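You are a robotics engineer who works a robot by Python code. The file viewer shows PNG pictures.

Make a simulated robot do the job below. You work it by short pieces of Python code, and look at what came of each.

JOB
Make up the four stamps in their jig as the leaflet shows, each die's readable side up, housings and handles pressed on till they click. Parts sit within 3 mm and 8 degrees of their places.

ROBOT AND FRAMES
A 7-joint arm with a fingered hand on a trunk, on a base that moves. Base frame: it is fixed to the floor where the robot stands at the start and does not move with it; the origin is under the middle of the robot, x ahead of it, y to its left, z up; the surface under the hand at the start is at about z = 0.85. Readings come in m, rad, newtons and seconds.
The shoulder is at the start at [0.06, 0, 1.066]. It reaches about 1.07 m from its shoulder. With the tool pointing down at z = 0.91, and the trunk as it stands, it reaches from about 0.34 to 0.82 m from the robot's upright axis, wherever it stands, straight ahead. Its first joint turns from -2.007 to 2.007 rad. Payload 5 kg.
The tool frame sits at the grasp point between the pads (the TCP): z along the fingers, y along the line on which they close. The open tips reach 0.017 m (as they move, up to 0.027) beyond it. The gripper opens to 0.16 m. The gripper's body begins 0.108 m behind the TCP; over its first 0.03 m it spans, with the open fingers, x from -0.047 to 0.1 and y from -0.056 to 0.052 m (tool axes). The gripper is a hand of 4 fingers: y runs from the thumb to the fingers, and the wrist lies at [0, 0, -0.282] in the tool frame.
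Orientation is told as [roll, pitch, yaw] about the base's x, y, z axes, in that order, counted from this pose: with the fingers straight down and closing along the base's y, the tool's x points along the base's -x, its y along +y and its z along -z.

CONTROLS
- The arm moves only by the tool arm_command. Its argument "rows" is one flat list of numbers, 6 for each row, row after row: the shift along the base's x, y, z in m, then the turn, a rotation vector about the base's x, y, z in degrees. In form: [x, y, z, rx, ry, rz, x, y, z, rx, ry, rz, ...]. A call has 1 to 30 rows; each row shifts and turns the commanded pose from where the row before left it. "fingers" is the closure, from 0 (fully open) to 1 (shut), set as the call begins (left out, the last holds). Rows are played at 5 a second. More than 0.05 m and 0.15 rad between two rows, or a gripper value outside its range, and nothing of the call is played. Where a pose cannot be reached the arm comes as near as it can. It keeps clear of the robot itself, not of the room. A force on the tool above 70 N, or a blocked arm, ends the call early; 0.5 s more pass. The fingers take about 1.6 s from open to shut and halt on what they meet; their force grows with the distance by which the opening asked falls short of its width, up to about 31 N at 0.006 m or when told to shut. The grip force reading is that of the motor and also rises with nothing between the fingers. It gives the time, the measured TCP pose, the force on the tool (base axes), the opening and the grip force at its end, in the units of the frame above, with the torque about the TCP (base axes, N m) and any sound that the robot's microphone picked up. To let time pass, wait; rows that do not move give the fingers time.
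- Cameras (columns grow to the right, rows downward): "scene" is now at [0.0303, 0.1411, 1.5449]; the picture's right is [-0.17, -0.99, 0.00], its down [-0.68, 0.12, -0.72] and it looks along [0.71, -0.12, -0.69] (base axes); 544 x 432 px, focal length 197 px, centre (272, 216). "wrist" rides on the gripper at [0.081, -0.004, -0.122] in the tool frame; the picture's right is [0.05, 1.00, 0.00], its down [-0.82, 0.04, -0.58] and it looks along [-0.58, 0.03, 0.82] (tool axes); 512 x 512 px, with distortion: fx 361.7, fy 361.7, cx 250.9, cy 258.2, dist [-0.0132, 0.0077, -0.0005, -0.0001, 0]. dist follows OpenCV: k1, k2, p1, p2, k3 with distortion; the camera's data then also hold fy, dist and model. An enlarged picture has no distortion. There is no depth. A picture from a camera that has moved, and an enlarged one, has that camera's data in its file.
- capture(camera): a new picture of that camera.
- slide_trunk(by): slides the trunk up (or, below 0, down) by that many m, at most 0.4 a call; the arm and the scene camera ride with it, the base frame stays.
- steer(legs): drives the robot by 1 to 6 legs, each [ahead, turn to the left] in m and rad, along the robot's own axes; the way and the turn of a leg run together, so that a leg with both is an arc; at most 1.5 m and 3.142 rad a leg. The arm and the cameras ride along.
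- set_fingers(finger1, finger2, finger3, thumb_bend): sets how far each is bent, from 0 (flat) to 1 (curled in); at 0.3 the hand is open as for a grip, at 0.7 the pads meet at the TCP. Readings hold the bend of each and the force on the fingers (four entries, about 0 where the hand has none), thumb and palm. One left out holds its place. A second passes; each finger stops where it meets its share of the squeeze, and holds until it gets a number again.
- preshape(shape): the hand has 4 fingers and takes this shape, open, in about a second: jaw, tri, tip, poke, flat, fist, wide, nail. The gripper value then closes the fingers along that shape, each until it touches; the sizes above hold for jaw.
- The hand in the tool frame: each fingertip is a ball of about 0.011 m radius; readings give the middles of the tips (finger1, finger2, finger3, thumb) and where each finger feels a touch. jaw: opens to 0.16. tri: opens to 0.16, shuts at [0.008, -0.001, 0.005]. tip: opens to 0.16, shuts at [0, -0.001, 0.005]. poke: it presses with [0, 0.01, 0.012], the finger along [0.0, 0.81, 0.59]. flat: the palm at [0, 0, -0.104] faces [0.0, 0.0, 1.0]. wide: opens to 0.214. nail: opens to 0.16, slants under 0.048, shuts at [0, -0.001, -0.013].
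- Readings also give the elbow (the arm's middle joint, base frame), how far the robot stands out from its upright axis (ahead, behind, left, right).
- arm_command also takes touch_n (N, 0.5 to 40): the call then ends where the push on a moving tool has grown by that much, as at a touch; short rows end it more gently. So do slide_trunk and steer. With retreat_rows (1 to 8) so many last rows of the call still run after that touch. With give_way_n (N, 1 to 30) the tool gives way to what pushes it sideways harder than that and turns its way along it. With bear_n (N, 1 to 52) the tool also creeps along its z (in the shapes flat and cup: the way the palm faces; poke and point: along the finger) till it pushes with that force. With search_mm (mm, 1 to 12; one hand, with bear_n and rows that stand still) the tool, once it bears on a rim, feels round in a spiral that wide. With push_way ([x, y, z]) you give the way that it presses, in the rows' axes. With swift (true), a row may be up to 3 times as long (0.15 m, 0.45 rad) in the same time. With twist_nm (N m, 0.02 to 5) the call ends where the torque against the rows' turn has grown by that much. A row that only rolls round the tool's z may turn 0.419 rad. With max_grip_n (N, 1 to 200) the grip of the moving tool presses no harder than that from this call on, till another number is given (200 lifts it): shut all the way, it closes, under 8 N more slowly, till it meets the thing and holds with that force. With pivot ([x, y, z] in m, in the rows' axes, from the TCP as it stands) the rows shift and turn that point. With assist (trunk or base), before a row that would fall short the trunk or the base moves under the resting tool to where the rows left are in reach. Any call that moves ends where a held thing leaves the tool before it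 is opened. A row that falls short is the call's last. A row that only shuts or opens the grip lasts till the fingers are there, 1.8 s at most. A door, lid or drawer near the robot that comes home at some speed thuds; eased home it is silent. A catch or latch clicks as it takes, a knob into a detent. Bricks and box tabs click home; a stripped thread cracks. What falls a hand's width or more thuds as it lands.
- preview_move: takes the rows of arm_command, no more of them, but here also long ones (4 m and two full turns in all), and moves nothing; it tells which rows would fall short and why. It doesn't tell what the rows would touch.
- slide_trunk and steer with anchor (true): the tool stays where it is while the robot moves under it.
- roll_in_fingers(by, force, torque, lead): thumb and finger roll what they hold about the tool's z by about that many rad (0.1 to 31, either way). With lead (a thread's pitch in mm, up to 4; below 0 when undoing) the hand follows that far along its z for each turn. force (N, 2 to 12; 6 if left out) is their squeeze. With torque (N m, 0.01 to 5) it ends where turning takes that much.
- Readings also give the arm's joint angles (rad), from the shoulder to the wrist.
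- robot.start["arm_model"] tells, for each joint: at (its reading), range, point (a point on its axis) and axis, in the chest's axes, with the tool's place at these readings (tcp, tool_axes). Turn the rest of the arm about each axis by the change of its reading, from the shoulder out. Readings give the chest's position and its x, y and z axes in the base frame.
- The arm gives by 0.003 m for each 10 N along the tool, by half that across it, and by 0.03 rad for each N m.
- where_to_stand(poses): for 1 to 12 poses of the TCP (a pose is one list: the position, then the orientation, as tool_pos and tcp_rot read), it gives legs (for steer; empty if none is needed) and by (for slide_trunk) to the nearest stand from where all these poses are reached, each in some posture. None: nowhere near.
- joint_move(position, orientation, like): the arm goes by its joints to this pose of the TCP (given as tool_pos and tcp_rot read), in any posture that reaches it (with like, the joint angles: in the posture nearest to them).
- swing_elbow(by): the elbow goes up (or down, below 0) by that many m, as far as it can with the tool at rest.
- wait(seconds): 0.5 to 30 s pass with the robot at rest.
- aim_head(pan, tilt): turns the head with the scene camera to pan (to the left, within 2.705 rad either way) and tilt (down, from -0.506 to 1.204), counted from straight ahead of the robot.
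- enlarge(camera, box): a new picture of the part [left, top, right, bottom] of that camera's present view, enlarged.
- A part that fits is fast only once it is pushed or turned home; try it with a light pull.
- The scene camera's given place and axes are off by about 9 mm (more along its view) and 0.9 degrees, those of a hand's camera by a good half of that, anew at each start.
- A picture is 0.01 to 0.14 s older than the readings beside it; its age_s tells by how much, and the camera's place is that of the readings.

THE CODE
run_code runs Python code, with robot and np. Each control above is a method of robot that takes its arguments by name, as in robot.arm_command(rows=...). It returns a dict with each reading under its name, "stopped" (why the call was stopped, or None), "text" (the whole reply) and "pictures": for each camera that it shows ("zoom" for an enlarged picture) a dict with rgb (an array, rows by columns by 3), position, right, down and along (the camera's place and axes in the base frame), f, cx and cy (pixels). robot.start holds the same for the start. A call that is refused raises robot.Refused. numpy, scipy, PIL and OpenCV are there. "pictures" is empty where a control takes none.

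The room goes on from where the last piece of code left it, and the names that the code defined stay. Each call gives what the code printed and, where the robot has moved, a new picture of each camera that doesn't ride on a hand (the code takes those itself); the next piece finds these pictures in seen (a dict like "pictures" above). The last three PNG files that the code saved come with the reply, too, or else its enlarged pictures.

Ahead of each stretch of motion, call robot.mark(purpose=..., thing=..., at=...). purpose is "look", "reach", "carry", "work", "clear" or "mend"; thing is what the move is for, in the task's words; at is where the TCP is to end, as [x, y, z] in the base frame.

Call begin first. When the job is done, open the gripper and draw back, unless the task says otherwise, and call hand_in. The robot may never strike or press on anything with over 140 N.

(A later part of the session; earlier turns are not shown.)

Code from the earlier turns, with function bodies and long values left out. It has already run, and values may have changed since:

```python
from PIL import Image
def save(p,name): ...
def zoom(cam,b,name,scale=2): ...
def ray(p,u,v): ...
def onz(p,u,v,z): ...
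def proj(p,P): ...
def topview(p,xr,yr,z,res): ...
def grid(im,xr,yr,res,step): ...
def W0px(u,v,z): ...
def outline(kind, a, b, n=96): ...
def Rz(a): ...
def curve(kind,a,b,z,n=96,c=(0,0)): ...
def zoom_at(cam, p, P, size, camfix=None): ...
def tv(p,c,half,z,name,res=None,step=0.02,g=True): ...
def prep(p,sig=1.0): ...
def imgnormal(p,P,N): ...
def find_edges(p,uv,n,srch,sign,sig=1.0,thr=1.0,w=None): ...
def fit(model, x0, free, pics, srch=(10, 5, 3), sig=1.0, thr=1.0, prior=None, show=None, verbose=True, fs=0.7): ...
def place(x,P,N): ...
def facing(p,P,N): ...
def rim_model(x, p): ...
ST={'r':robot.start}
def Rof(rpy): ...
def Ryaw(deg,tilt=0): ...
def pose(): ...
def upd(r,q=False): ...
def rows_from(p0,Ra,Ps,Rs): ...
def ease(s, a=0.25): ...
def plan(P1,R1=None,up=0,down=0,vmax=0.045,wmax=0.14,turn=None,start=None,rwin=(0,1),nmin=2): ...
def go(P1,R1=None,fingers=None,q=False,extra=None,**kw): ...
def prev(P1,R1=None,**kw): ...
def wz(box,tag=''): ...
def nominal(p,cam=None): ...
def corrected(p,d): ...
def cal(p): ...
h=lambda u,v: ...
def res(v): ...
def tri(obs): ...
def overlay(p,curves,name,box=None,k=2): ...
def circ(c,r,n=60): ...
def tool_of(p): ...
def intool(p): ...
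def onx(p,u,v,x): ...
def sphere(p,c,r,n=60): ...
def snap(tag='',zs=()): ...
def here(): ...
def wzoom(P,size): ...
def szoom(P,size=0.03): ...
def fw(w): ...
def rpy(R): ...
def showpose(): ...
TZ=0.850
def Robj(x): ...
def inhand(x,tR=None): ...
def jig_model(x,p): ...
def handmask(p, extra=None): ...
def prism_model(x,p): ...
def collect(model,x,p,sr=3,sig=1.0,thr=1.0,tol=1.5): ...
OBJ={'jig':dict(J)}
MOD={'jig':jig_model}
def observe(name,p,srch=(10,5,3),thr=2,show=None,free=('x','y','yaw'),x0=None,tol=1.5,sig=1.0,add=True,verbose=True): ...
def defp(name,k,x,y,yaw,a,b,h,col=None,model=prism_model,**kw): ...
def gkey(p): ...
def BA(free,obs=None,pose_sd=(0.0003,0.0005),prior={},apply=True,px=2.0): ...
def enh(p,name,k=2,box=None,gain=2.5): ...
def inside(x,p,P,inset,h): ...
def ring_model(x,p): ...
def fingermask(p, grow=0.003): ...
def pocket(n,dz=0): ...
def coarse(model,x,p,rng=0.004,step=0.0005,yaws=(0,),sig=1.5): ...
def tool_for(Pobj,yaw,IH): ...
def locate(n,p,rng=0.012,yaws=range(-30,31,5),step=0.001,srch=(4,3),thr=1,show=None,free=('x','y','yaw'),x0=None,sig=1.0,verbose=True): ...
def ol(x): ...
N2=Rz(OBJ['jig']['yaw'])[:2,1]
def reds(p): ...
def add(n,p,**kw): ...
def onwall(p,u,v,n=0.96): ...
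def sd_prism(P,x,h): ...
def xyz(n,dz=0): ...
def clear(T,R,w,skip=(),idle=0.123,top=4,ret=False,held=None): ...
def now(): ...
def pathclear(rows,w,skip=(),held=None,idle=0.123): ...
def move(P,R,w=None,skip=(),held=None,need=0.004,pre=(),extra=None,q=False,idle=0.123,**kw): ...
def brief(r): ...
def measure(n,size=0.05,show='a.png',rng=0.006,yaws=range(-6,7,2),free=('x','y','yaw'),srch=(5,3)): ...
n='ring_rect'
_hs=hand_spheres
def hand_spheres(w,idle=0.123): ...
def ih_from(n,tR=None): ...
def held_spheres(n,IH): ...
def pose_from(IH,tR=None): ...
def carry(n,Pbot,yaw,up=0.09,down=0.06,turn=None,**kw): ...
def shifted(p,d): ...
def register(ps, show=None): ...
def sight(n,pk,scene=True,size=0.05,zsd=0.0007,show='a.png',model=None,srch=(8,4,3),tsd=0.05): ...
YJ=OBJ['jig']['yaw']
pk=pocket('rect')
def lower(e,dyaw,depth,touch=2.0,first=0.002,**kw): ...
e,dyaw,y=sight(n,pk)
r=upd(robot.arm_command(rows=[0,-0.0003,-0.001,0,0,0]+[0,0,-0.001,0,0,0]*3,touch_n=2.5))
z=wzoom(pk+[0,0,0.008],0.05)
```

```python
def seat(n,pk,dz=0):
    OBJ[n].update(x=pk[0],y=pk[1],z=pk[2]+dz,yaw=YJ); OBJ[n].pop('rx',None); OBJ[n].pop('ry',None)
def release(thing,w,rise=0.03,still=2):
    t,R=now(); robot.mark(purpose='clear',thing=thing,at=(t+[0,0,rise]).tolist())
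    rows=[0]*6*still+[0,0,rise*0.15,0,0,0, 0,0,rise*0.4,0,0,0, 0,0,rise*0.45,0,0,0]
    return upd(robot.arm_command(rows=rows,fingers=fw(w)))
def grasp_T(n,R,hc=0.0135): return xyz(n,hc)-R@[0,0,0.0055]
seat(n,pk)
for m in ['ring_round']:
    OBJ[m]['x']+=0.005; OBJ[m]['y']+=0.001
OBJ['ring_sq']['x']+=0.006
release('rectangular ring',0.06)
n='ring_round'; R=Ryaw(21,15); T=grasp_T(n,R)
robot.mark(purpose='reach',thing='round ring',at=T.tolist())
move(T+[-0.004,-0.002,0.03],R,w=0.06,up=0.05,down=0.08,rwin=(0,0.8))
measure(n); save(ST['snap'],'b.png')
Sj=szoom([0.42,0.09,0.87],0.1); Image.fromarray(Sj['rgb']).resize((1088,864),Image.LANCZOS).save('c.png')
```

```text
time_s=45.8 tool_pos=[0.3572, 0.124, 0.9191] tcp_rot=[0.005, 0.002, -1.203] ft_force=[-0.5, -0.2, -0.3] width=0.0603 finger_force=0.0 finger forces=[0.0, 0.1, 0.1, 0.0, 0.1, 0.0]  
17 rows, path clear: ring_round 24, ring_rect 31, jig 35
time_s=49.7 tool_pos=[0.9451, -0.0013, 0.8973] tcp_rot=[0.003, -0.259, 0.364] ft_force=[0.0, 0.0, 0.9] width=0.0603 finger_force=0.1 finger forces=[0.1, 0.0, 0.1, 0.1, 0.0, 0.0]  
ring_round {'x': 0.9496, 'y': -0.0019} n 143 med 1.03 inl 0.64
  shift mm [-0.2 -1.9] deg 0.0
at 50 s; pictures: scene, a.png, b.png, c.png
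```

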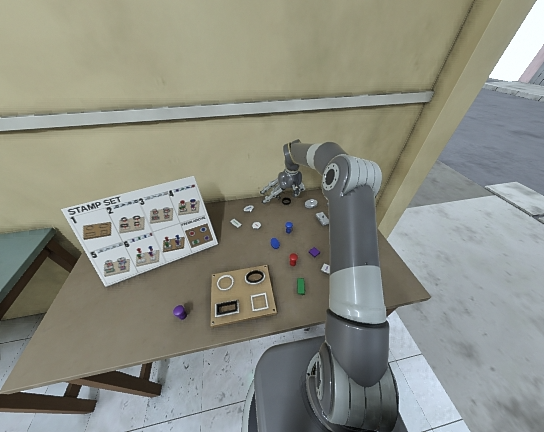

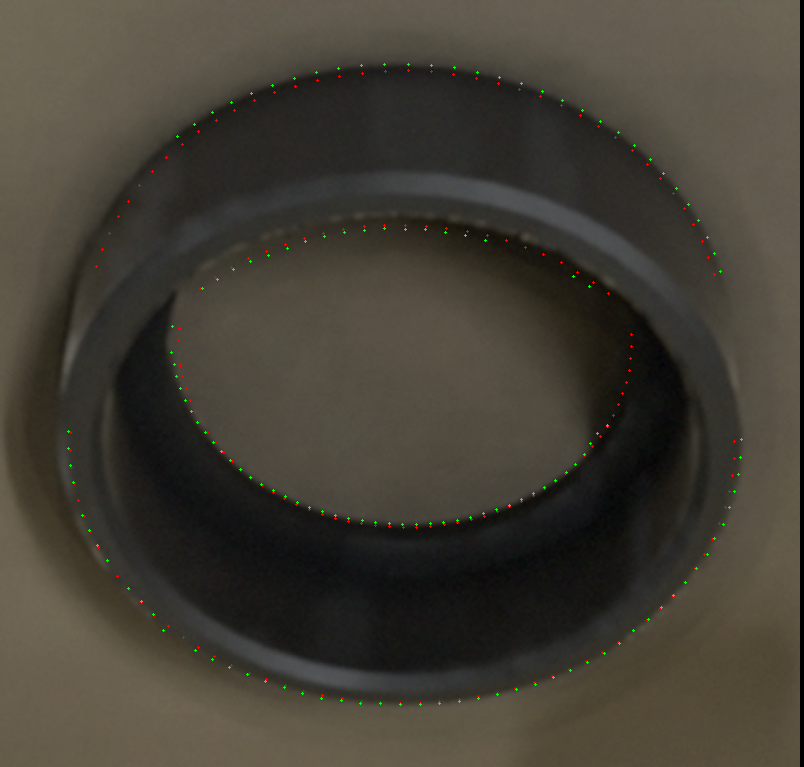

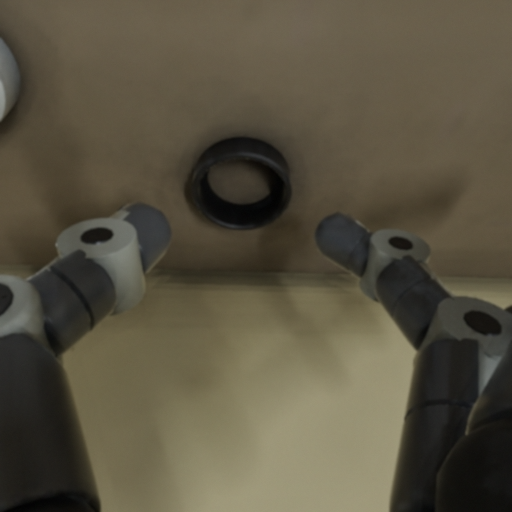

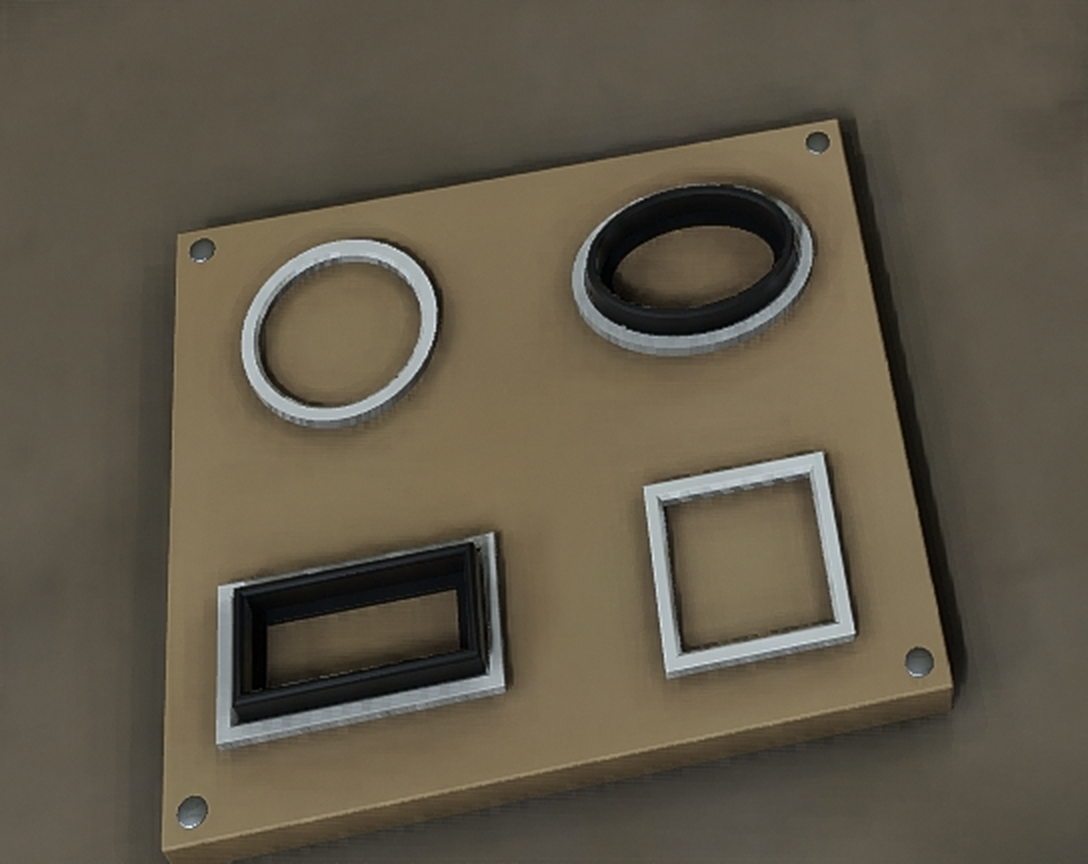

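```python
OBJ[n].update(a=0.0236,b=0.0236,h=0.013)
y=fit(ring_model,OBJ[n],['x','y','a','b'],[ST['z']],srch=(4,3),thr=0.7)
print('wall n',[round(onz(ST['snap'],u,v,TZ)[:2]@N2,3) for u,v in [(200,272),(300,273)]])
measure(n,show=None)
def grab(n,R,hc=0.0135,grip=7,**kw):
    T=grasp_T(n,R,hc); move(T,R,skip=[n],down=0.015,vmax=0.012,need=0.001,**kw); print('err mm',((now()[0]-T)*1000).round(1))
    r=upd(robot.arm_command(rows=[0]*6,fingers=1.0,max_grip_n=grip)); print(r['fingertips'])
    o,Ro=ih_from(n); o[1]=0; ST['IH']=(o,Ro); print('IH',(o*1000).round(1))
    z=wzoom(xyz(n,0.007),0.05); save(z,'a.png'); return r
r=grab(n,R)
```

```text
{'x': 0.9499, 'y': -0.0013, 'a': 0.023, 'b': 0.0242} n 100 med 0.83 inl 0.68
wall n [np.float64(0.964), np.float64(0.962)]
ring_round {'x': 0.9493, 'y': -0.0022} n 146 med 0.49 inl 0.82
  shift mm [-0.3 -0.3] deg 0.0
4 rows, path clear: wall 34, h_oval 44, die_oval 49
time_s=50.8 tool_pos=[0.9491, -0.0018, 0.8692] tcp_rot=[0.003, -0.26, 0.364] ft_force=[-0.3, 0.1, 1.5] width=0.0603 finger_force=0.1 finger forces=[0.0, 1.6, 0.0, 0.0, 0.1, 0.0]  
   > touch: [-, [0.0069, 0.0416, 0.0189], -, -]
err mm [0.3 0.1 0.6]
time_s=51.5 tool_pos=[0.9491, -0.0021, 0.8693] tcp_rot=[0.001, -0.26, 0.364] ft_force=[0.4, 0.3, 2.3] width=0.0477 finger_force=0.1 finger forces=[0.0, 0.5, 0.1, 0.0, 1.5, 0.0]  
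   > mean force: [-0.04, -0.13, 1.43]
   > touch: [-, [0.0065, 0.0324, 0.0172], -, [0.0081, -0.0412, 0.0187]]
[[0.0295, 0.1249, -0.0144], [0.0002, 0.0342, 0.0058], [-0.0299, 0.1235, -0.0155], [-0.0002, -0.0369, 0.0041]]
IH [ 3.9  0.  19.2]
at 52 s; pictures: scene, a.png
```

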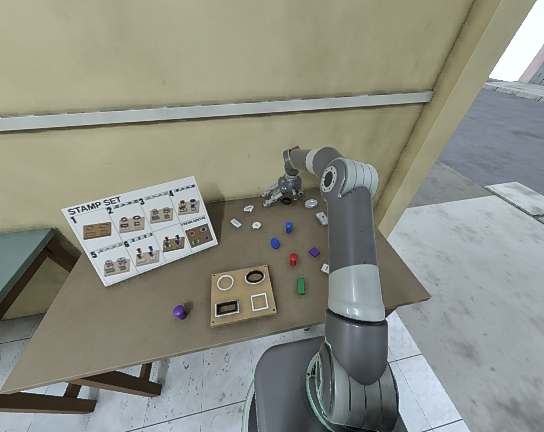

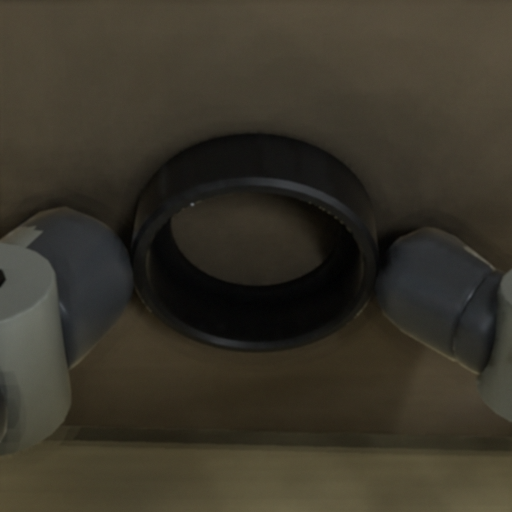

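```python
r=upd(robot.arm_command(rows=[0,0,0.0008,0,0,0]+[0]*18)); print(r['fingertips'])
o,Ro=ih_from(n); o[1]=0; ST['IH']=(o,Ro); print('IH',(o*1000).round(1))
z=wzoom(xyz(n,0.007),0.05); save(z,'a.png')
```

```text
time_s=52.9 tool_pos=[0.949, -0.0019, 0.8695] tcp_rot=[0.001, -0.26, 0.364] ft_force=[0.4, 0.1, -0.2] width=0.0417 finger_force=6.9 finger forces=[0.1, 6.3, 0.0, 0.0, 6.1, 0.0]  
   > mean force: [-0.01, 0.17, 0.61]
   > touch: [-, [-0.0002, 0.0234, 0.0072], -, [0.0013, -0.0242, 0.0067]]
[[0.0294, 0.102, 0.002], [0.0005, 0.0314, 0.0057], [-0.0301, 0.1018, 0.0022], [-0.0004, -0.0337, 0.0041]]
IH [ 3.9  0.  19.4]
at 53 s; pictures: scene, a.png
```

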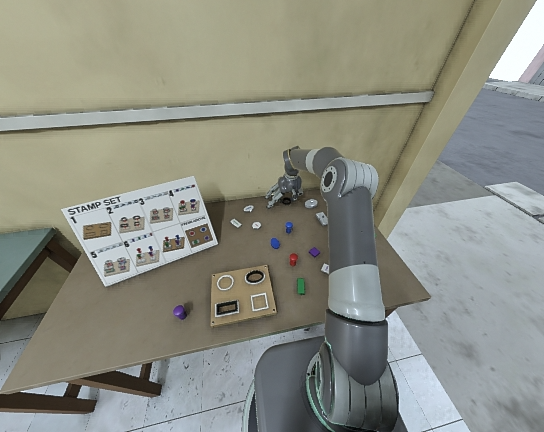

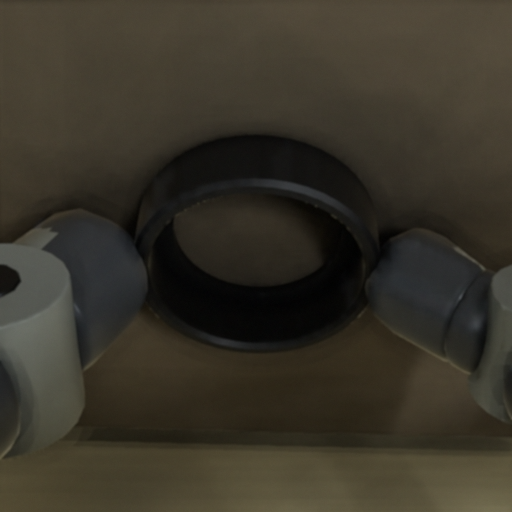

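```python
def hand_spheres(w,idle=0.123):
    S=_hs(w,idle)
    if idle>0.1 and ST['r']['finger_force']>2: S=np.r_[S,[[0.03,0.102,0.002,0.011],[-0.03,0.102,0.002,0.011]]]
    return S
def ring_model(x,p):
    k,a,b=x['k'],x['a'],x['b']
    Pt,N=place(x,*curve(k,a,b,x['h'])); Pb,_=place(x,*curve(k,a,b,0)); f=facing(p,Pt,N)
    Pi,Ni=place(x,*curve(k,a-x['w'],b-x['w'],x['h'])); Pl,Nl=place(x,*curve(k,a-x['l'],b-x['l'],0))
    return [(Pt,N,1,f<-0.02),(Pb,N,1,(f>0.05)&x.get('bot',True)),(Pi,Ni,-1,(f>0.1)&inside(x,p,Pi,x['l']+0.0005,0)),(Pl,Nl,-1,(f<-0.02)&inside(x,p,Pl,x['w']+0.0005,x['h']))]
for m in MOD:
    if m.startswith('ring'): MOD[m]=ring_model
pk=pocket('round'); ST['use']=['round','sq','oval','rect']
robot.mark(purpose='carry',thing='round ring',at=(pk+[0,0,0.022]).tolist())
OBJ[n]['bot']=False
carry(n,pk+[0,0,0.012],0.0)
print(ST['r']['fingertips'])
e,dyaw,y=sight(n,pk); save(ST['snap'],'b.png')
```

```text
17 rows, path clear: jig 11, handle purple 23, ring_oval 31
time_s=56.8 tool_pos=[0.4406, 0.1612, 0.8995] tcp_rot=[-0.004, -0.267, 0.369] ft_force=[0.2, -0.6, 0.3] width=0.0417 finger_force=7.5 finger forces=[0.0, 6.0, 0.0, 0.1, 5.6, 0.1]  
   > touch: [-, [0.0001, 0.0237, 0.0066], -, [0.0009, -0.0232, 0.0068]]
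[[0.031, 0.0992, 0.004], [0.0005, 0.0314, 0.0057], [-0.03, 0.0949, 0.0056], [-0.0004, -0.0337, 0.0041]]
register mm [-0.2  0.5 -0.2] n 131 med 0.35 | read-cam [ 1.2  1.9 -0.3]
{'x': 0.44, 'y': 0.16, 'z': 0.88, 'rx': 0.0049, 'ry': -0.0034} n 102 med 0.4 inl 0.83
{'x': 0.4401, 'y': 0.16, 'z': 0.88, 'rx': 0.0047, 'ry': -0.0031} n 128 med 0.32 inl 0.97
in hand [ 4.3  0.  19.2] rot [ -5.   14.1 -21.6]
to go mm [ 1.4 -0. ] yaw 20.7 tilt [ 0.3 -0.2] bottom over floor 13.5
at 57 s; pictures: scene, a.png, b.png
```

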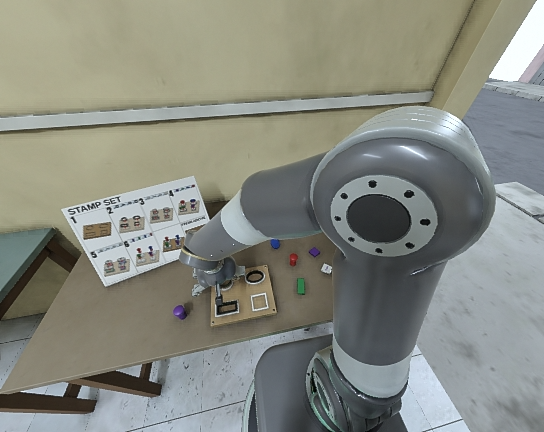

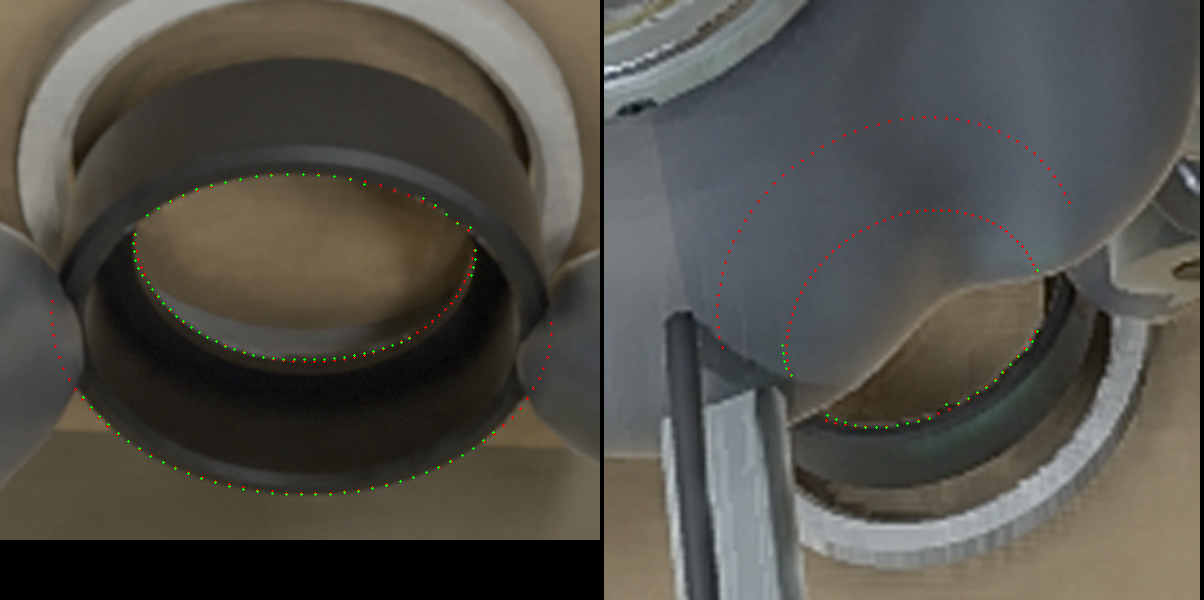

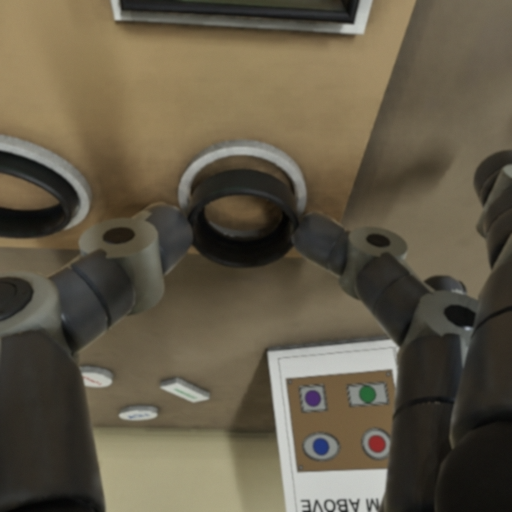

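```python
r=lower(e,0,0.0135,touch=2.5)
z=wzoom(pk+[0,0,0.008],0.05); save(z,'a.png')
```

```text
time_s=58.6 tool_pos=[0.44, 0.1607, 0.8902] tcp_rot=[-0.004, -0.266, 0.371] ft_force=[1.3, 0.2, 1.2] width=0.0423 finger_force=6.9 finger forces=[0.1, 6.2, 0.0, 0.1, 6.4, 0.0] STOP: stopped in row 6: the force on the tool changed by as much as was aske
   > touch: [-, [0.0, 0.0224, 0.0061], -, [0.0, -0.0232, 0.0063]]
part at {'x': 0.4413, 'y': 0.16, 'z': 0.8699, 'yaw': 0.0063, 'rx': 0.0064, 'ry': -0.0033}
at 59 s; pictures: scene, a.png
```

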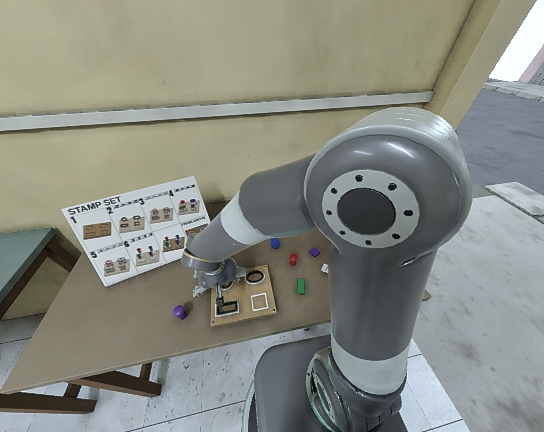

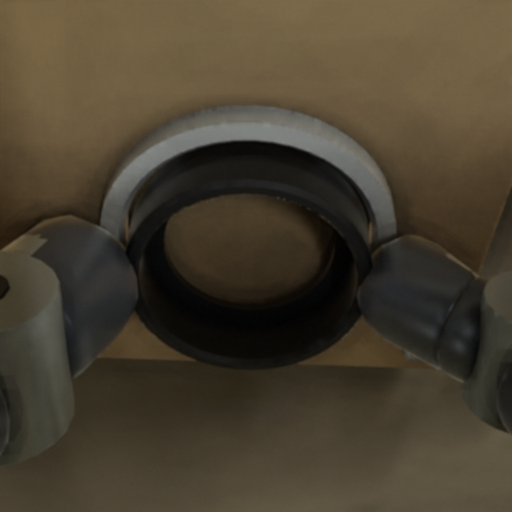

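```python
r=upd(robot.arm_command(rows=[0.0005,0.0001,-0.0007,0,0,0, 0,0,-0.0007,0,0,0],touch_n=3.0))
seat(n,pk)
release('round ring',0.06)
n='ring_sq'; OBJ[n].update(a=0.0206,b=0.0206,h=0.013); R=Ryaw(3,18); T=grasp_T(n,R,0.0145)
clear(T,R,0.055,skip=[n]); prev(T,R,down=0.05)
for tl in (12,15): 
    R_=Ryaw(3,tl); clear(grasp_T(n,R_,0.0145),R_,0.055,skip=[n]); prev(grasp_T(n,R_,0.0145),R_,down=0.05)
```

```text
time_s=59.2 tool_pos=[0.4405, 0.1608, 0.89] tcp_rot=[-0.004, -0.266, 0.371] ft_force=[-2.3, -0.6, 2.9] width=0.0423 finger_force=6.9 finger forces=[0.1, 6.7, 0.0, 0.0, 7.1, 0.0]  
   > touch: [-, [-0.0008, 0.023, 0.0062], -, [0.0002, -0.0244, 0.0063]]
time_s=61.9 tool_pos=[0.4424, 0.16, 0.9176] tcp_rot=[-0.002, -0.266, 0.371] ft_force=[-0.1, -0.3, 0.4] width=0.0597 finger_force=0.1 finger forces=[0.0, 0.0, 0.1, 0.2, 0.1, 0.0]  
clear: wall 2, h_oval 40, h_sq 53, h_rect 119
19 rows every row is in reach
fingertips at the last pose, as now bent (base frame): [[1.022, -0.176, 0.875], [1.061, -0.259, 0.864], [1.081, -0.18, 0.888], [1.064, -0.341, 0.866]]
clear: wall -1, h_oval 42, h_sq 55, h_rect 124
19 rows would fall short: row 18, 19 (row 18: the arm is stretched; short by 0.019 m and 0.017 rad; no clear posture reaches the last pose from here; it does with the base 0.1 m ahead and 0.0 to the left; it does with the tool turned by [0.017, -0.524, 0.0] rad about the base axes; with assist the robot looks for a place from which the rows are in reach)
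fingertips at the last pose, as now bent (base frame): [[1.024, -0.176, 0.878], [1.062, -0.26, 0.864], [1.084, -0.18, 0.885], [1.066, -0.341, 0.866]]
clear: wall 1, h_oval 41, h_sq 54, h_rect 121
19 rows would fall short: row 19 (row 19: the arm is stretched; short by 0.013 m and 0.017 rad; no clear posture reaches the last pose from here; it does with the base 0.1 m ahead and 0.0 to the left; it does with the tool turned by [0.017, -0.262, 0.0] rad about the base axes; with assist the robot looks for a place from which the rows are in reach)
fingertips at the last pose, as now bent (base frame): [[1.023, -0.176, 0.877], [1.062, -0.26, 0.864], [1.083, -0.18, 0.886], [1.065, -0.341, 0.866]]
at 62 s; pictures: scene
```

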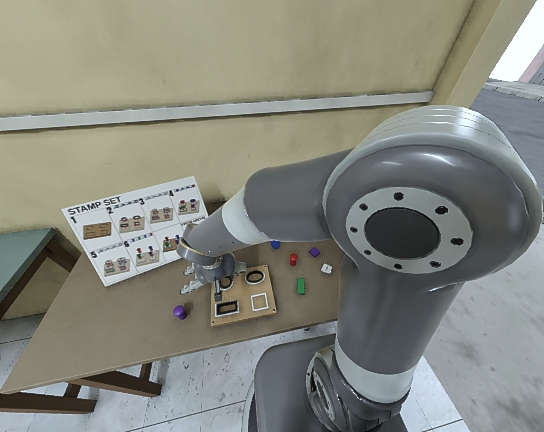

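```python
R=Ryaw(-177,-21); T=grasp_T(n,R,0.015); print(R[:,2].round(2))
clear(T,R,0.055,skip=[n])
robot.mark(purpose='reach',thing='square ring',at=T.tolist())
move(T+[-0.006,0,0.03],R,w=0.055,up=0.07,down=0.09,rwin=(0,0.93),turn=-198)
measure(n,rng=0.008); save(ST['snap'],'b.png')
Sj=szoom([0.42,0.09,0.87],0.1); Image.fromarray(Sj['rgb']).resize((1088,864),Image.LANCZOS).save('c.png')
```

```text
[ 0.36  0.02 -0.93]
clear: wall 19, h_sq 51, h_oval 105, h_rect 154
28 rows, path clear: ring_round 24, wall 24, ring_sq 25
time_s=68.1 tool_pos=[1.0571, -0.2983, 0.9006] tcp_rot=[0.0, 0.365, -3.095] ft_force=[0.0, 0.0, 0.0] width=0.0543 finger_force=0.0 finger forces=[0.0, 0.0, 0.1, 0.0, 0.1, 0.0]  
ring_sq {'x': 1.0625, 'y': -0.3034, 'yaw': 0.0533} n 141 med 0.53 inl 0.76
  shift mm [-0.2 -2.5] deg -0.1
at 68 s; pictures: scene, a.png, b.png, c.png
```

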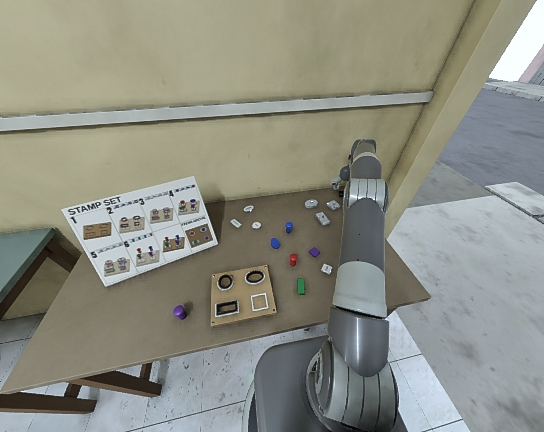

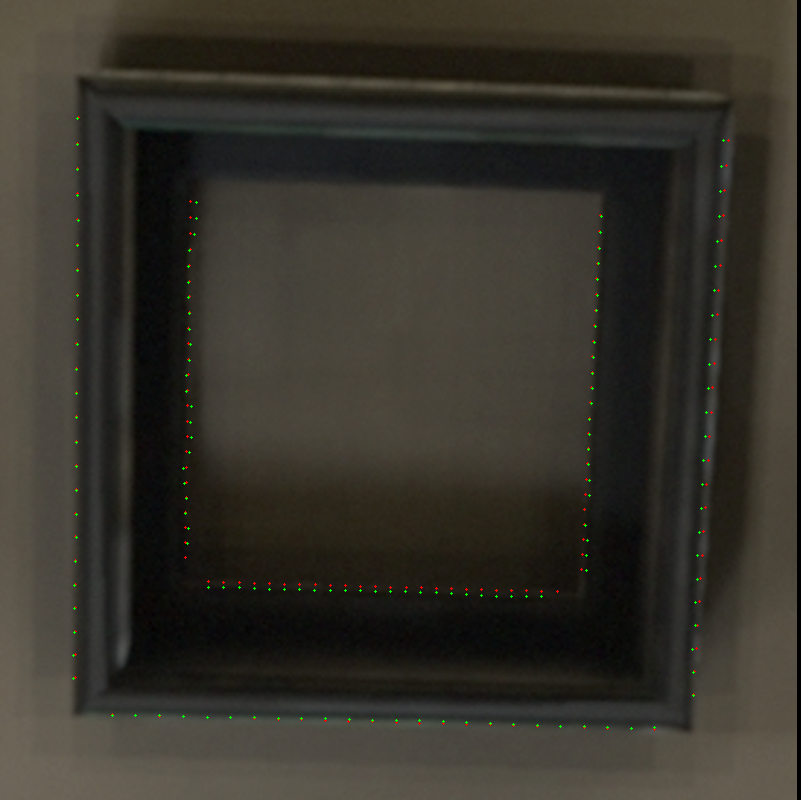

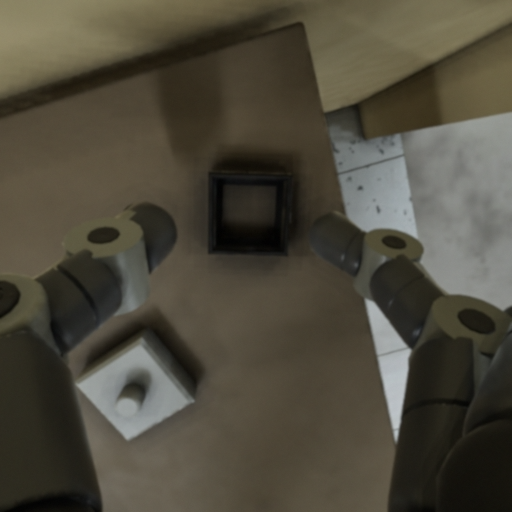

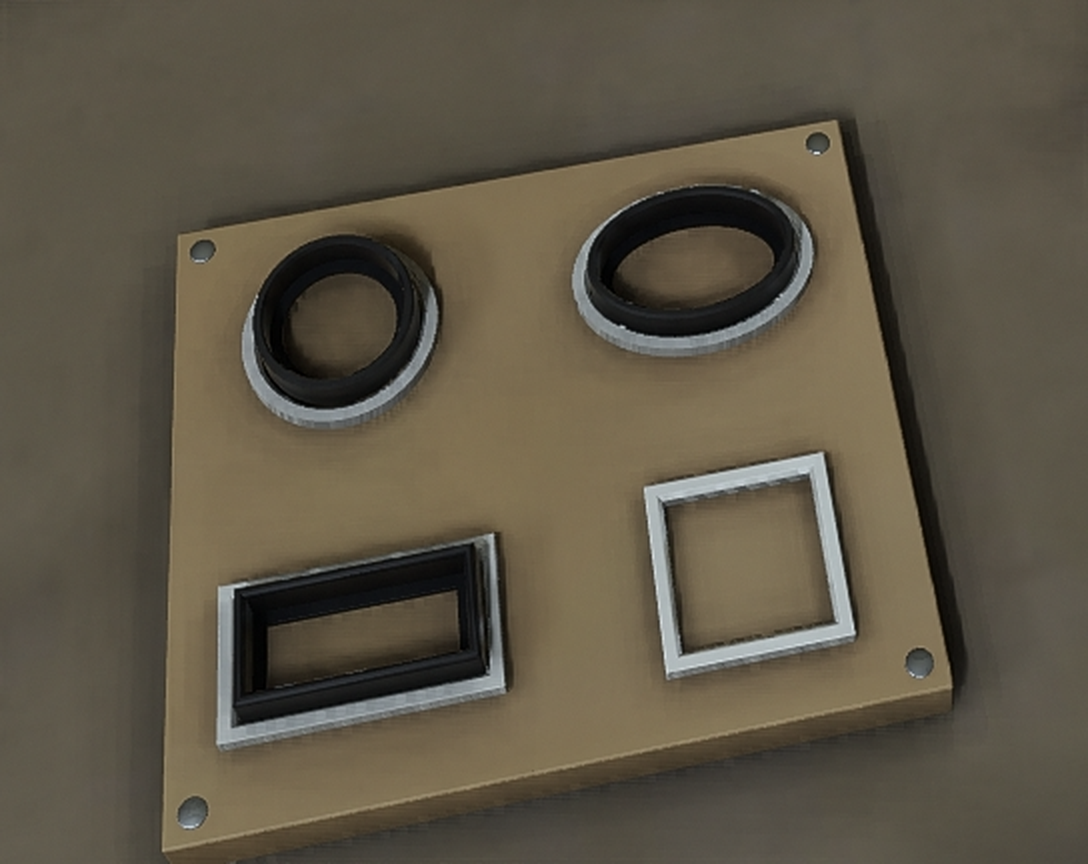

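```python
def grab(n,R,hc=0.0135,grip=7,**kw):
    T=grasp_T(n,R,hc); move(T,R,skip=[n],down=0.015,vmax=0.012,need=0.001,**kw); print('err mm',((now()[0]-T)*1000).round(1))
    r=upd(robot.arm_command(rows=[0]*6,fingers=1.0,max_grip_n=grip))
    if r['finger_force']<0.7*grip: r=upd(robot.arm_command(rows=[0]*18))
    print(r['fingertips'])
    o,Ro=ih_from(n); o[1]=0; ST['IH']=(o,Ro); print('IH',(o*1000).round(1))
    z=wzoom(xyz(n,0.007),0.05); save(z,'a.png'); return r
R=Ryaw(np.degrees(OBJ[n]['yaw'])-180,-21)
r=grab(n,R,hc=0.015)
```

```text
4 rows, path clear: wall 20, h_sq 51, h_oval 107
time_s=69.2 tool_pos=[1.0613, -0.3027, 0.8702] tcp_rot=[0.0, 0.367, -3.092] ft_force=[0.0, 0.2, -1.4] width=0.0543 finger_force=0.1 finger forces=[0.0, 0.1, 0.0, 0.0, 0.0, 0.1]  
err mm [ 0.4 -0.5  0.7]
time_s=69.9 tool_pos=[1.0613, -0.3023, 0.8703] tcp_rot=[-0.002, 0.369, -3.091] ft_force=[-0.3, 0.2, 0.8] width=0.0393 finger_force=0.0 finger forces=[0.1, 0.4, 0.0, 0.0, 1.4, 0.1]  
   > mean force: [0.08, 0.11, 0.76]
   > touch: [-, [-0.001, 0.0202, 0.0079], -, [-0.006, -0.0341, 0.0162]]
time_s=71.0 tool_pos=[1.0612, -0.3022, 0.8702] tcp_rot=[-0.004, 0.368, -3.096] ft_force=[1.2, 0.5, 1.5] width=0.0366 finger_force=7.3 finger forces=[0.0, 6.0, 0.1, 0.0, 7.4, 0.0]  
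   > mean force: [0.07, 0.28, 1.39]
   > touch: [-, [0.0002, 0.0194, 0.0067], -, [-0.0034, -0.0249, 0.0108]]
[[0.03, 0.1092, -0.0018], [0.0004, 0.0282, 0.0058], [-0.0292, 0.1064, -0.0011], [0.0001, -0.0312, 0.0042]]
IH [-5.4  0.  19.8]
at 71 s; pictures: scene, a.png
```

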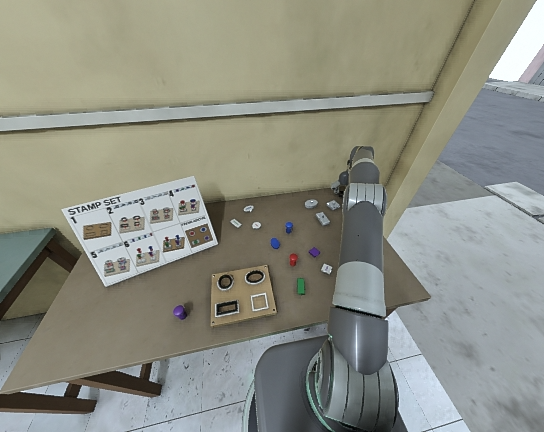

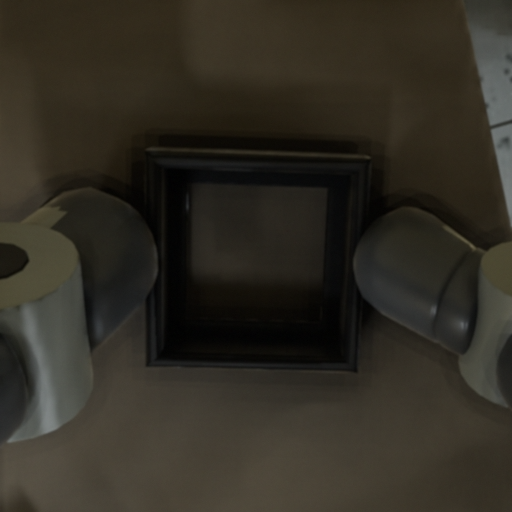

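```python
pk=pocket('sq')
for k in range(4):
    T,R=tool_for(pk+[0,0,0.003],YJ+k*np.pi/2,ST['IH']); print(k,np.degrees(rpy(R)).round(0)); clear(T,R,0.037,skip=[n]); prev(T,R,up=0.09,down=0.06)
```

```text
0 [ -0.  21. 111.]
clear: jig 6, ring_oval 26, ring_rect 61, ring_round 79
20 rows would fall short: row 19 (row 19: the arm would meet the robot's body; short by 0.019 m and 0.07 rad; another posture of the arm reaches the last pose; with assist the robot looks for a place from which the rows are in reach)
fingertips at the last pose, as now bent (base frame): [[0.303, -0.038, 0.902], [0.369, 0.014, 0.884], [0.285, 0.014, 0.879], [0.424, 0.037, 0.886]]
1 [  -0.   21. -159.]
clear: jig 6, ring_rect 30, pad_rect 45, ring_oval 61
19 rows would fall short: row 15, 16, 17, 18, 19 (row 15: joint 4 at its end (1 is at the shoulder); short by 0.035 m and 0.017 rad; the last pose is in reach with the trunk moved by -0.15 m; with assist the robot looks for a place from which the rows are in reach)
fingertips at the last pose, as now bent (base frame): [[0.457, -0.067, 0.902], [0.405, -0.002, 0.884], [0.405, -0.085, 0.879], [0.382, 0.054, 0.886]]
2 [ -0.  21. -69.]
clear: ring_oval -7, jig -0, ring_round 53, ring_rect 64
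21 rows would fall short: row 18, 19 (row 18: joint 4 at its end (1 is at the shoulder); short by 0.034 m and 0.087 rad; the last pose is in reach with the trunk moved by -0.1 m; with assist the robot looks for a place from which the rows are in reach)
fingertips at the last pose, as now bent (base frame): [[0.486, 0.087, 0.902], [0.421, 0.035, 0.884], [0.504, 0.035, 0.88], [0.365, 0.012, 0.886]]
3 [-0. 21. 21.]
clear: jig -0, ring_rect 3, ring_round 26, ring_oval 59
24 rows every row is in reach
fingertips at the last pose, as now bent (base frame): [[0.332, 0.116, 0.902], [0.385, 0.051, 0.884], [0.385, 0.135, 0.88], [0.407, -0.005, 0.886]]
at 71 s; pictures: scene
```

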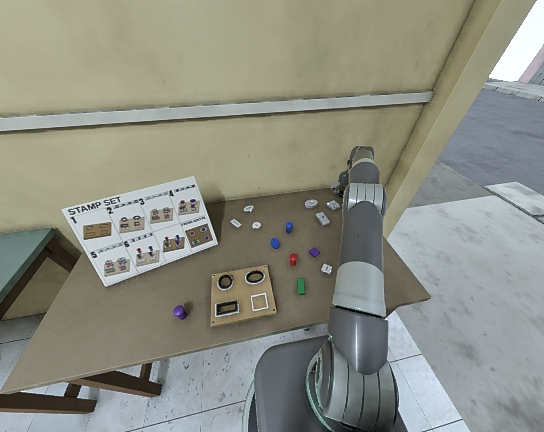

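```python
robot.mark(purpose='carry',thing='square ring',at=(pk+[0,0,0.022]).tolist())
r=upd(robot.arm_command(rows=[0,0,0.001,0,0,0, 0,0,0.004,0,0,0, 0,0,0.008,0,0,0, 0,0,0.004,0,0,0],fingers=fw(0.030))); print(r['fingertips'],r['bend'])
T,R=tool_for(pk+[0,0,0.012],YJ+3*np.pi/2,ST['IH'])
for tn in (-162,198): prev(T,R,up=0.09,down=0.06,turn=tn)
print(r['joint angles'])
z=wzoom(xyz(n,0.024),0.05); save(z,'a.png')
```

```text
time_s=72.3 tool_pos=[1.0612, -0.3019, 0.887] tcp_rot=[-0.001, 0.369, -3.092] ft_force=[0.4, -0.4, -0.1] width=0.0372 finger_force=2.8 finger forces=[0.0, 3.2, 0.0, 0.1, 3.1, 0.0]  
   > touch: [-, [0.0002, 0.0208, 0.0061], -, [-0.0011, -0.022, 0.0067]]
[[0.0305, 0.1093, -0.0029], [0.0004, 0.0291, 0.0056], [-0.0297, 0.1076, -0.0017], [0.0001, -0.0312, 0.0042]] [0.13, 0.61, 0.16, 0.6]
24 rows every row is in reach
fingertips at the last pose, as now bent (base frame): [[0.332, 0.118, 0.912], [0.384, 0.051, 0.893], [0.384, 0.136, 0.889], [0.407, -0.006, 0.895]]
27 rows every row is in reach
fingertips at the last pose, as now bent (base frame): [[0.332, 0.118, 0.912], [0.384, 0.051, 0.893], [0.384, 0.136, 0.889], [0.406, -0.006, 0.895]]
[0.417, 1.129, -0.192, 0.668, -0.038, 1.173, 0.963]
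at 72 s; pictures: scene, a.png
```

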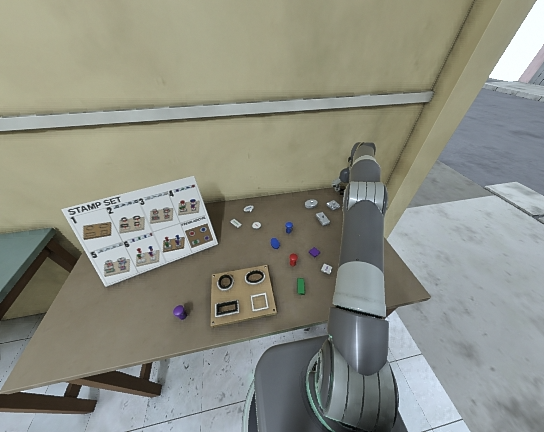

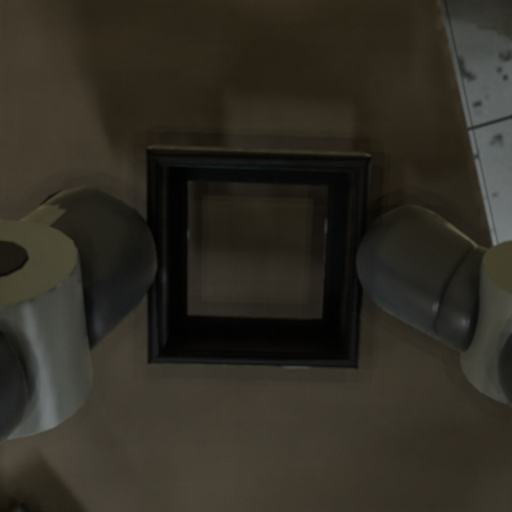

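```python
move(T,R,skip=[n],held=held_spheres(n,ST['IH']),up=0.08,down=0.08,turn=198,rwin=(0.05,0.92),need=0.002)
print(ST['r']['fingertips'],ST['r']['joint angles'])
OBJ[n]['bot']=False
e,dyaw,y=sight(n,pk); save(ST['snap'],'b.png')
```

```text
28 rows, path clear: ring_rect 5, jig 9, wall 21
time_s=78.4 tool_pos=[0.3953, 0.0261, 0.8991] tcp_rot=[0.0, 0.371, 0.37] ft_force=[0.2, -0.8, 0.9] width=0.0369 finger_force=3.1 finger forces=[0.0, 3.2, 0.0, 0.0, 3.0, 0.0]  
   > touch: [-, [0.0006, 0.0198, 0.0076], -, [-0.0009, -0.0219, 0.0083]]
[[0.0299, 0.1059, -0.0016], [0.0004, 0.0291, 0.0056], [-0.0292, 0.106, -0.0015], [0.0001, -0.0312, 0.0042]] [0.412, 0.267, 0.894, 2.278, -0.382, 1.213, -1.4]
register mm [ 0.4 -0.2  0.2] n 227 med 0.36 | read-cam [0.8 1.2 0.3]
{'x': 0.3934, 'y': 0.0238, 'z': 0.8792, 'rx': 0.0245, 'ry': -0.0438, 'yaw': -2.7619} n 122 med 0.34 inl 0.89
{'x': 0.3935, 'y': 0.0238, 'z': 0.8786, 'rx': 0.0203, 'ry': -0.0268, 'yaw': -2.763} n 212 med 0.43 inl 0.95
in hand [-5.8 -0.3 19.6] rot [  -0.4   23.1 -179.5]
to go mm [1.6 0.2] yaw -0.6 tilt [ 1.2 -1.5] bottom over floor 12.0
at 78 s; pictures: scene, a.png, b.png
```

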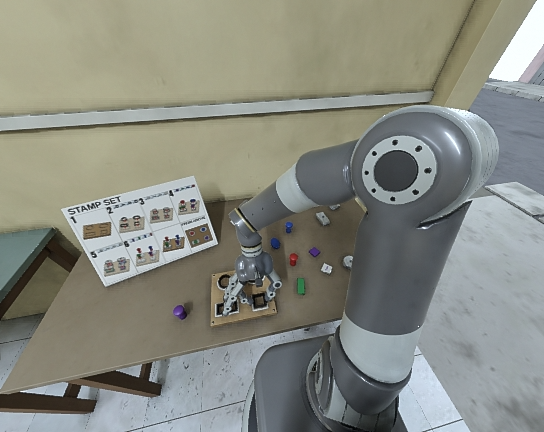

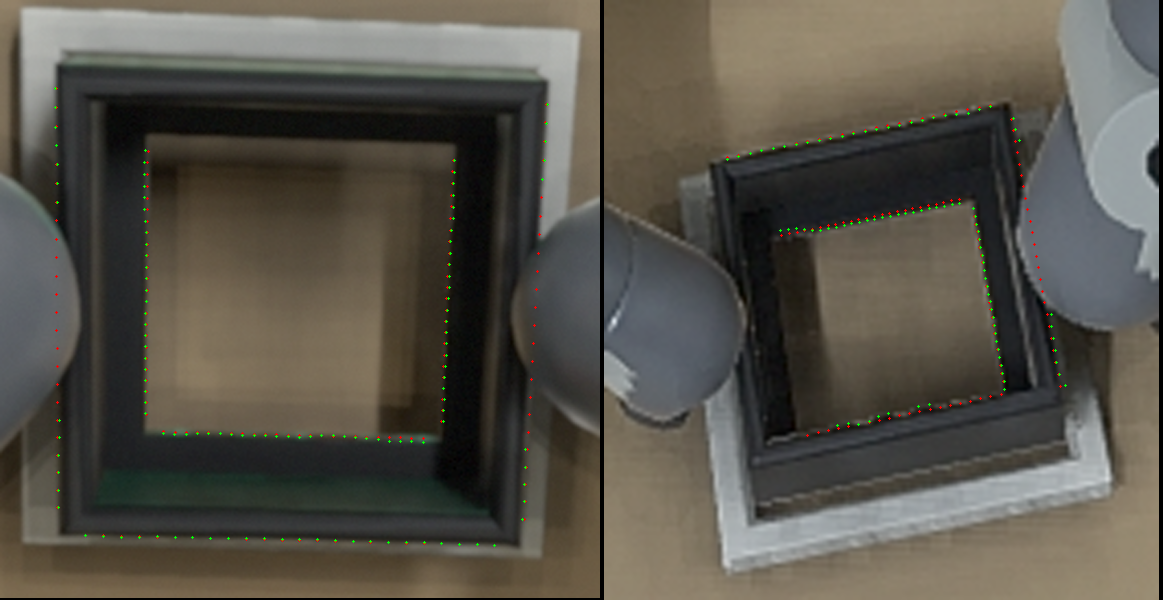

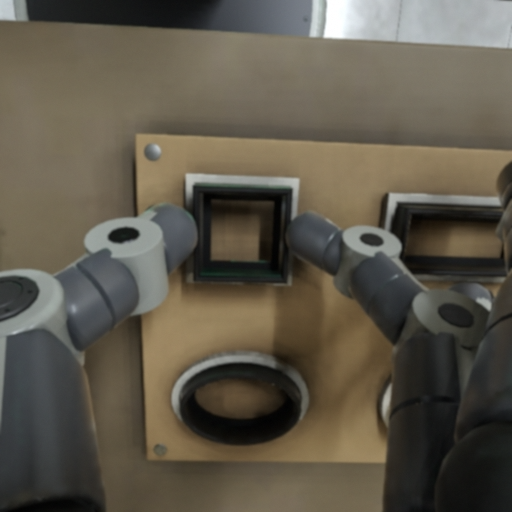

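```python
r=lower(e,dyaw,0.012,touch=2.5)
z=wzoom(pk+[0,0,0.008],0.05); save(z,'a.png'); s=szoom(pk+[0,0,0.008]); enh(s,'b.png',k=4,box=(160,120,390,310),gain=1.3)
```

```text
time_s=80.1 tool_pos=[0.3971, 0.0266, 0.89] tcp_rot=[-0.001, 0.372, 0.358] ft_force=[-0.1, 0.1, 1.3] width=0.0376 finger_force=5.0 finger forces=[0.1, 3.6, 0.0, 0.0, 4.1, 0.1] STOP: stopped in row 6: the force on the tool changed by as much as was aske
   > touch: [-, [0.0002, 0.0194, 0.0067], -, [-0.0021, -0.0201, 0.007]]
part at {'x': 0.3955, 'y': 0.0246, 'z': 0.8696, 'yaw': -2.7748, 'rx': 0.0174, 'ry': -0.0275}
at 80 s; pictures: scene, a.png, b.png
```

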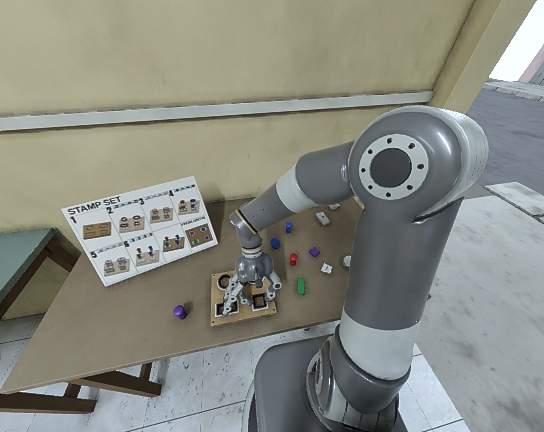

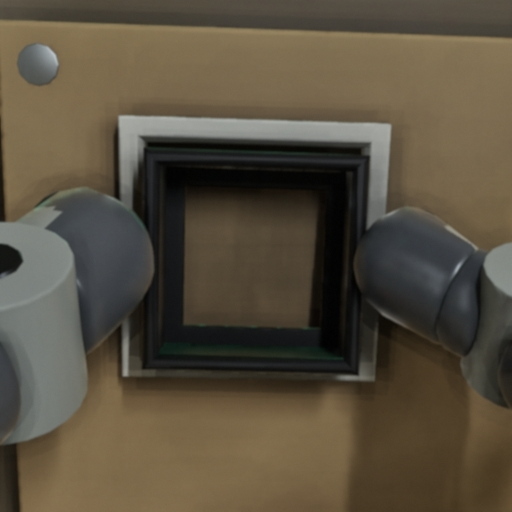

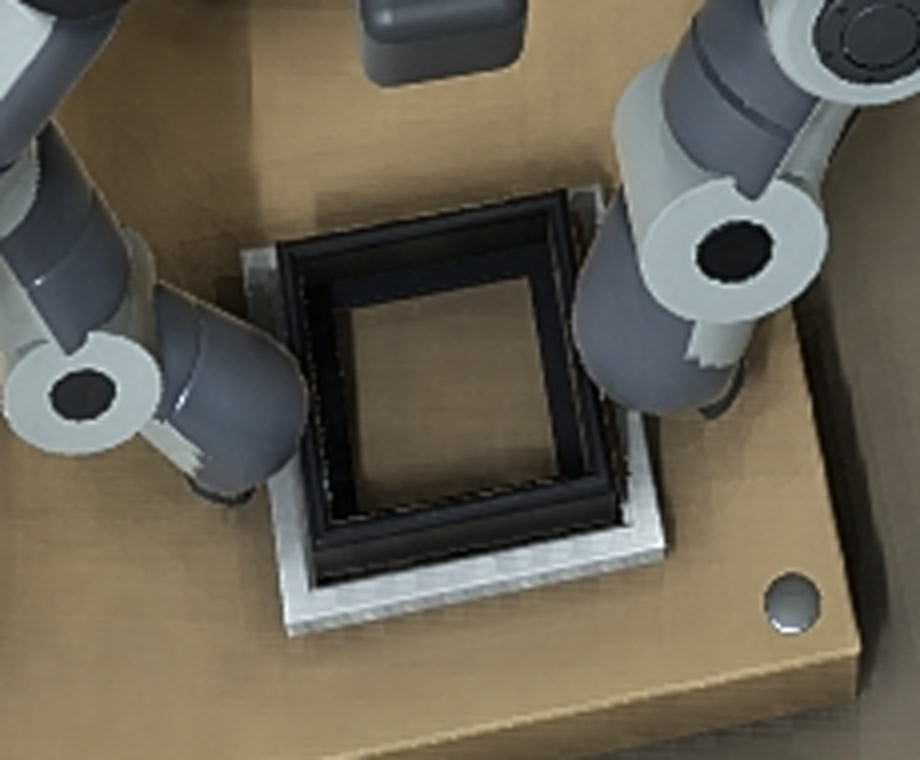

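```python
seat(n,pk)
release('square ring',0.06,rise=0.04)
n='die_sq'; R=Ryaw(np.degrees(OBJ[n]['yaw'])-90); T=xyz(n,0.0185)
robot.mark(purpose='reach',thing='square die',at=T.tolist())
r=upd(robot.preshape(shape='nail')); print(r['fingertips'])
move(T+[0,0,0.028],R,w=0.045,up=0.04,down=0.08,rwin=(0,0.9))
print(ST['r']['fingertips'],ST['r']['bend'])
measure(n); save(ST['snap'],'b.png')
Sj=szoom([0.42,0.09,0.87],0.1); Image.fromarray(Sj['rgb']).resize((1088,864),Image.LANCZOS).save('c.png')
```

```text
time_s=82.4 tool_pos=[0.3987, 0.0258, 0.9304] tcp_rot=[0.0, 0.37, 0.362] ft_force=[0.4, 0.5, 0.2] width=0.0596 finger_force=0.0 finger forces=[0.0, 0.0, 0.1, 0.0, 0.0, 0.0]  
time_s=83.3 tool_pos=[0.3984, 0.0257, 0.9304] tcp_rot=[0.0, 0.373, 0.36] ft_force=[0.7, 0.2, 0.1] width=0.1602 finger_force=0.1 finger forces=[0.1, 0.0, 0.1, 0.0, 0.0, 0.2]  
[[0.0298, 0.1246, -0.0149], [-0.0001, 0.0896, 0.007], [-0.0305, 0.12, -0.0106], [0.0004, -0.0892, 0.0068]]
19 rows, path clear: die_sq 27, ring_sq 36, ring_rect 47
time_s=87.6 tool_pos=[0.5718, -0.2031, 0.8967] tcp_rot=[-0.007, -0.005, -1.909] ft_force=[-0.4, -0.5, -0.4] width=0.0472 finger_force=0.1 finger forces=[0.0, 0.0, 0.0, 0.0, 0.1, 0.1]  
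[[0.0293, 0.1252, -0.015], [0.0003, 0.0333, -0.0116], [-0.0303, 0.1229, -0.0135], [0.0, -0.0355, -0.0143]] [0.01, 0.63, 0.02, 0.47]
die_sq {'x': 0.5712, 'y': -0.2043, 'yaw': -0.3407} n 80 med 0.34 inl 1.0
  shift mm [0.5 0.1] deg -0.1
at 88 s; pictures: scene, a.png, b.png, c.png
```

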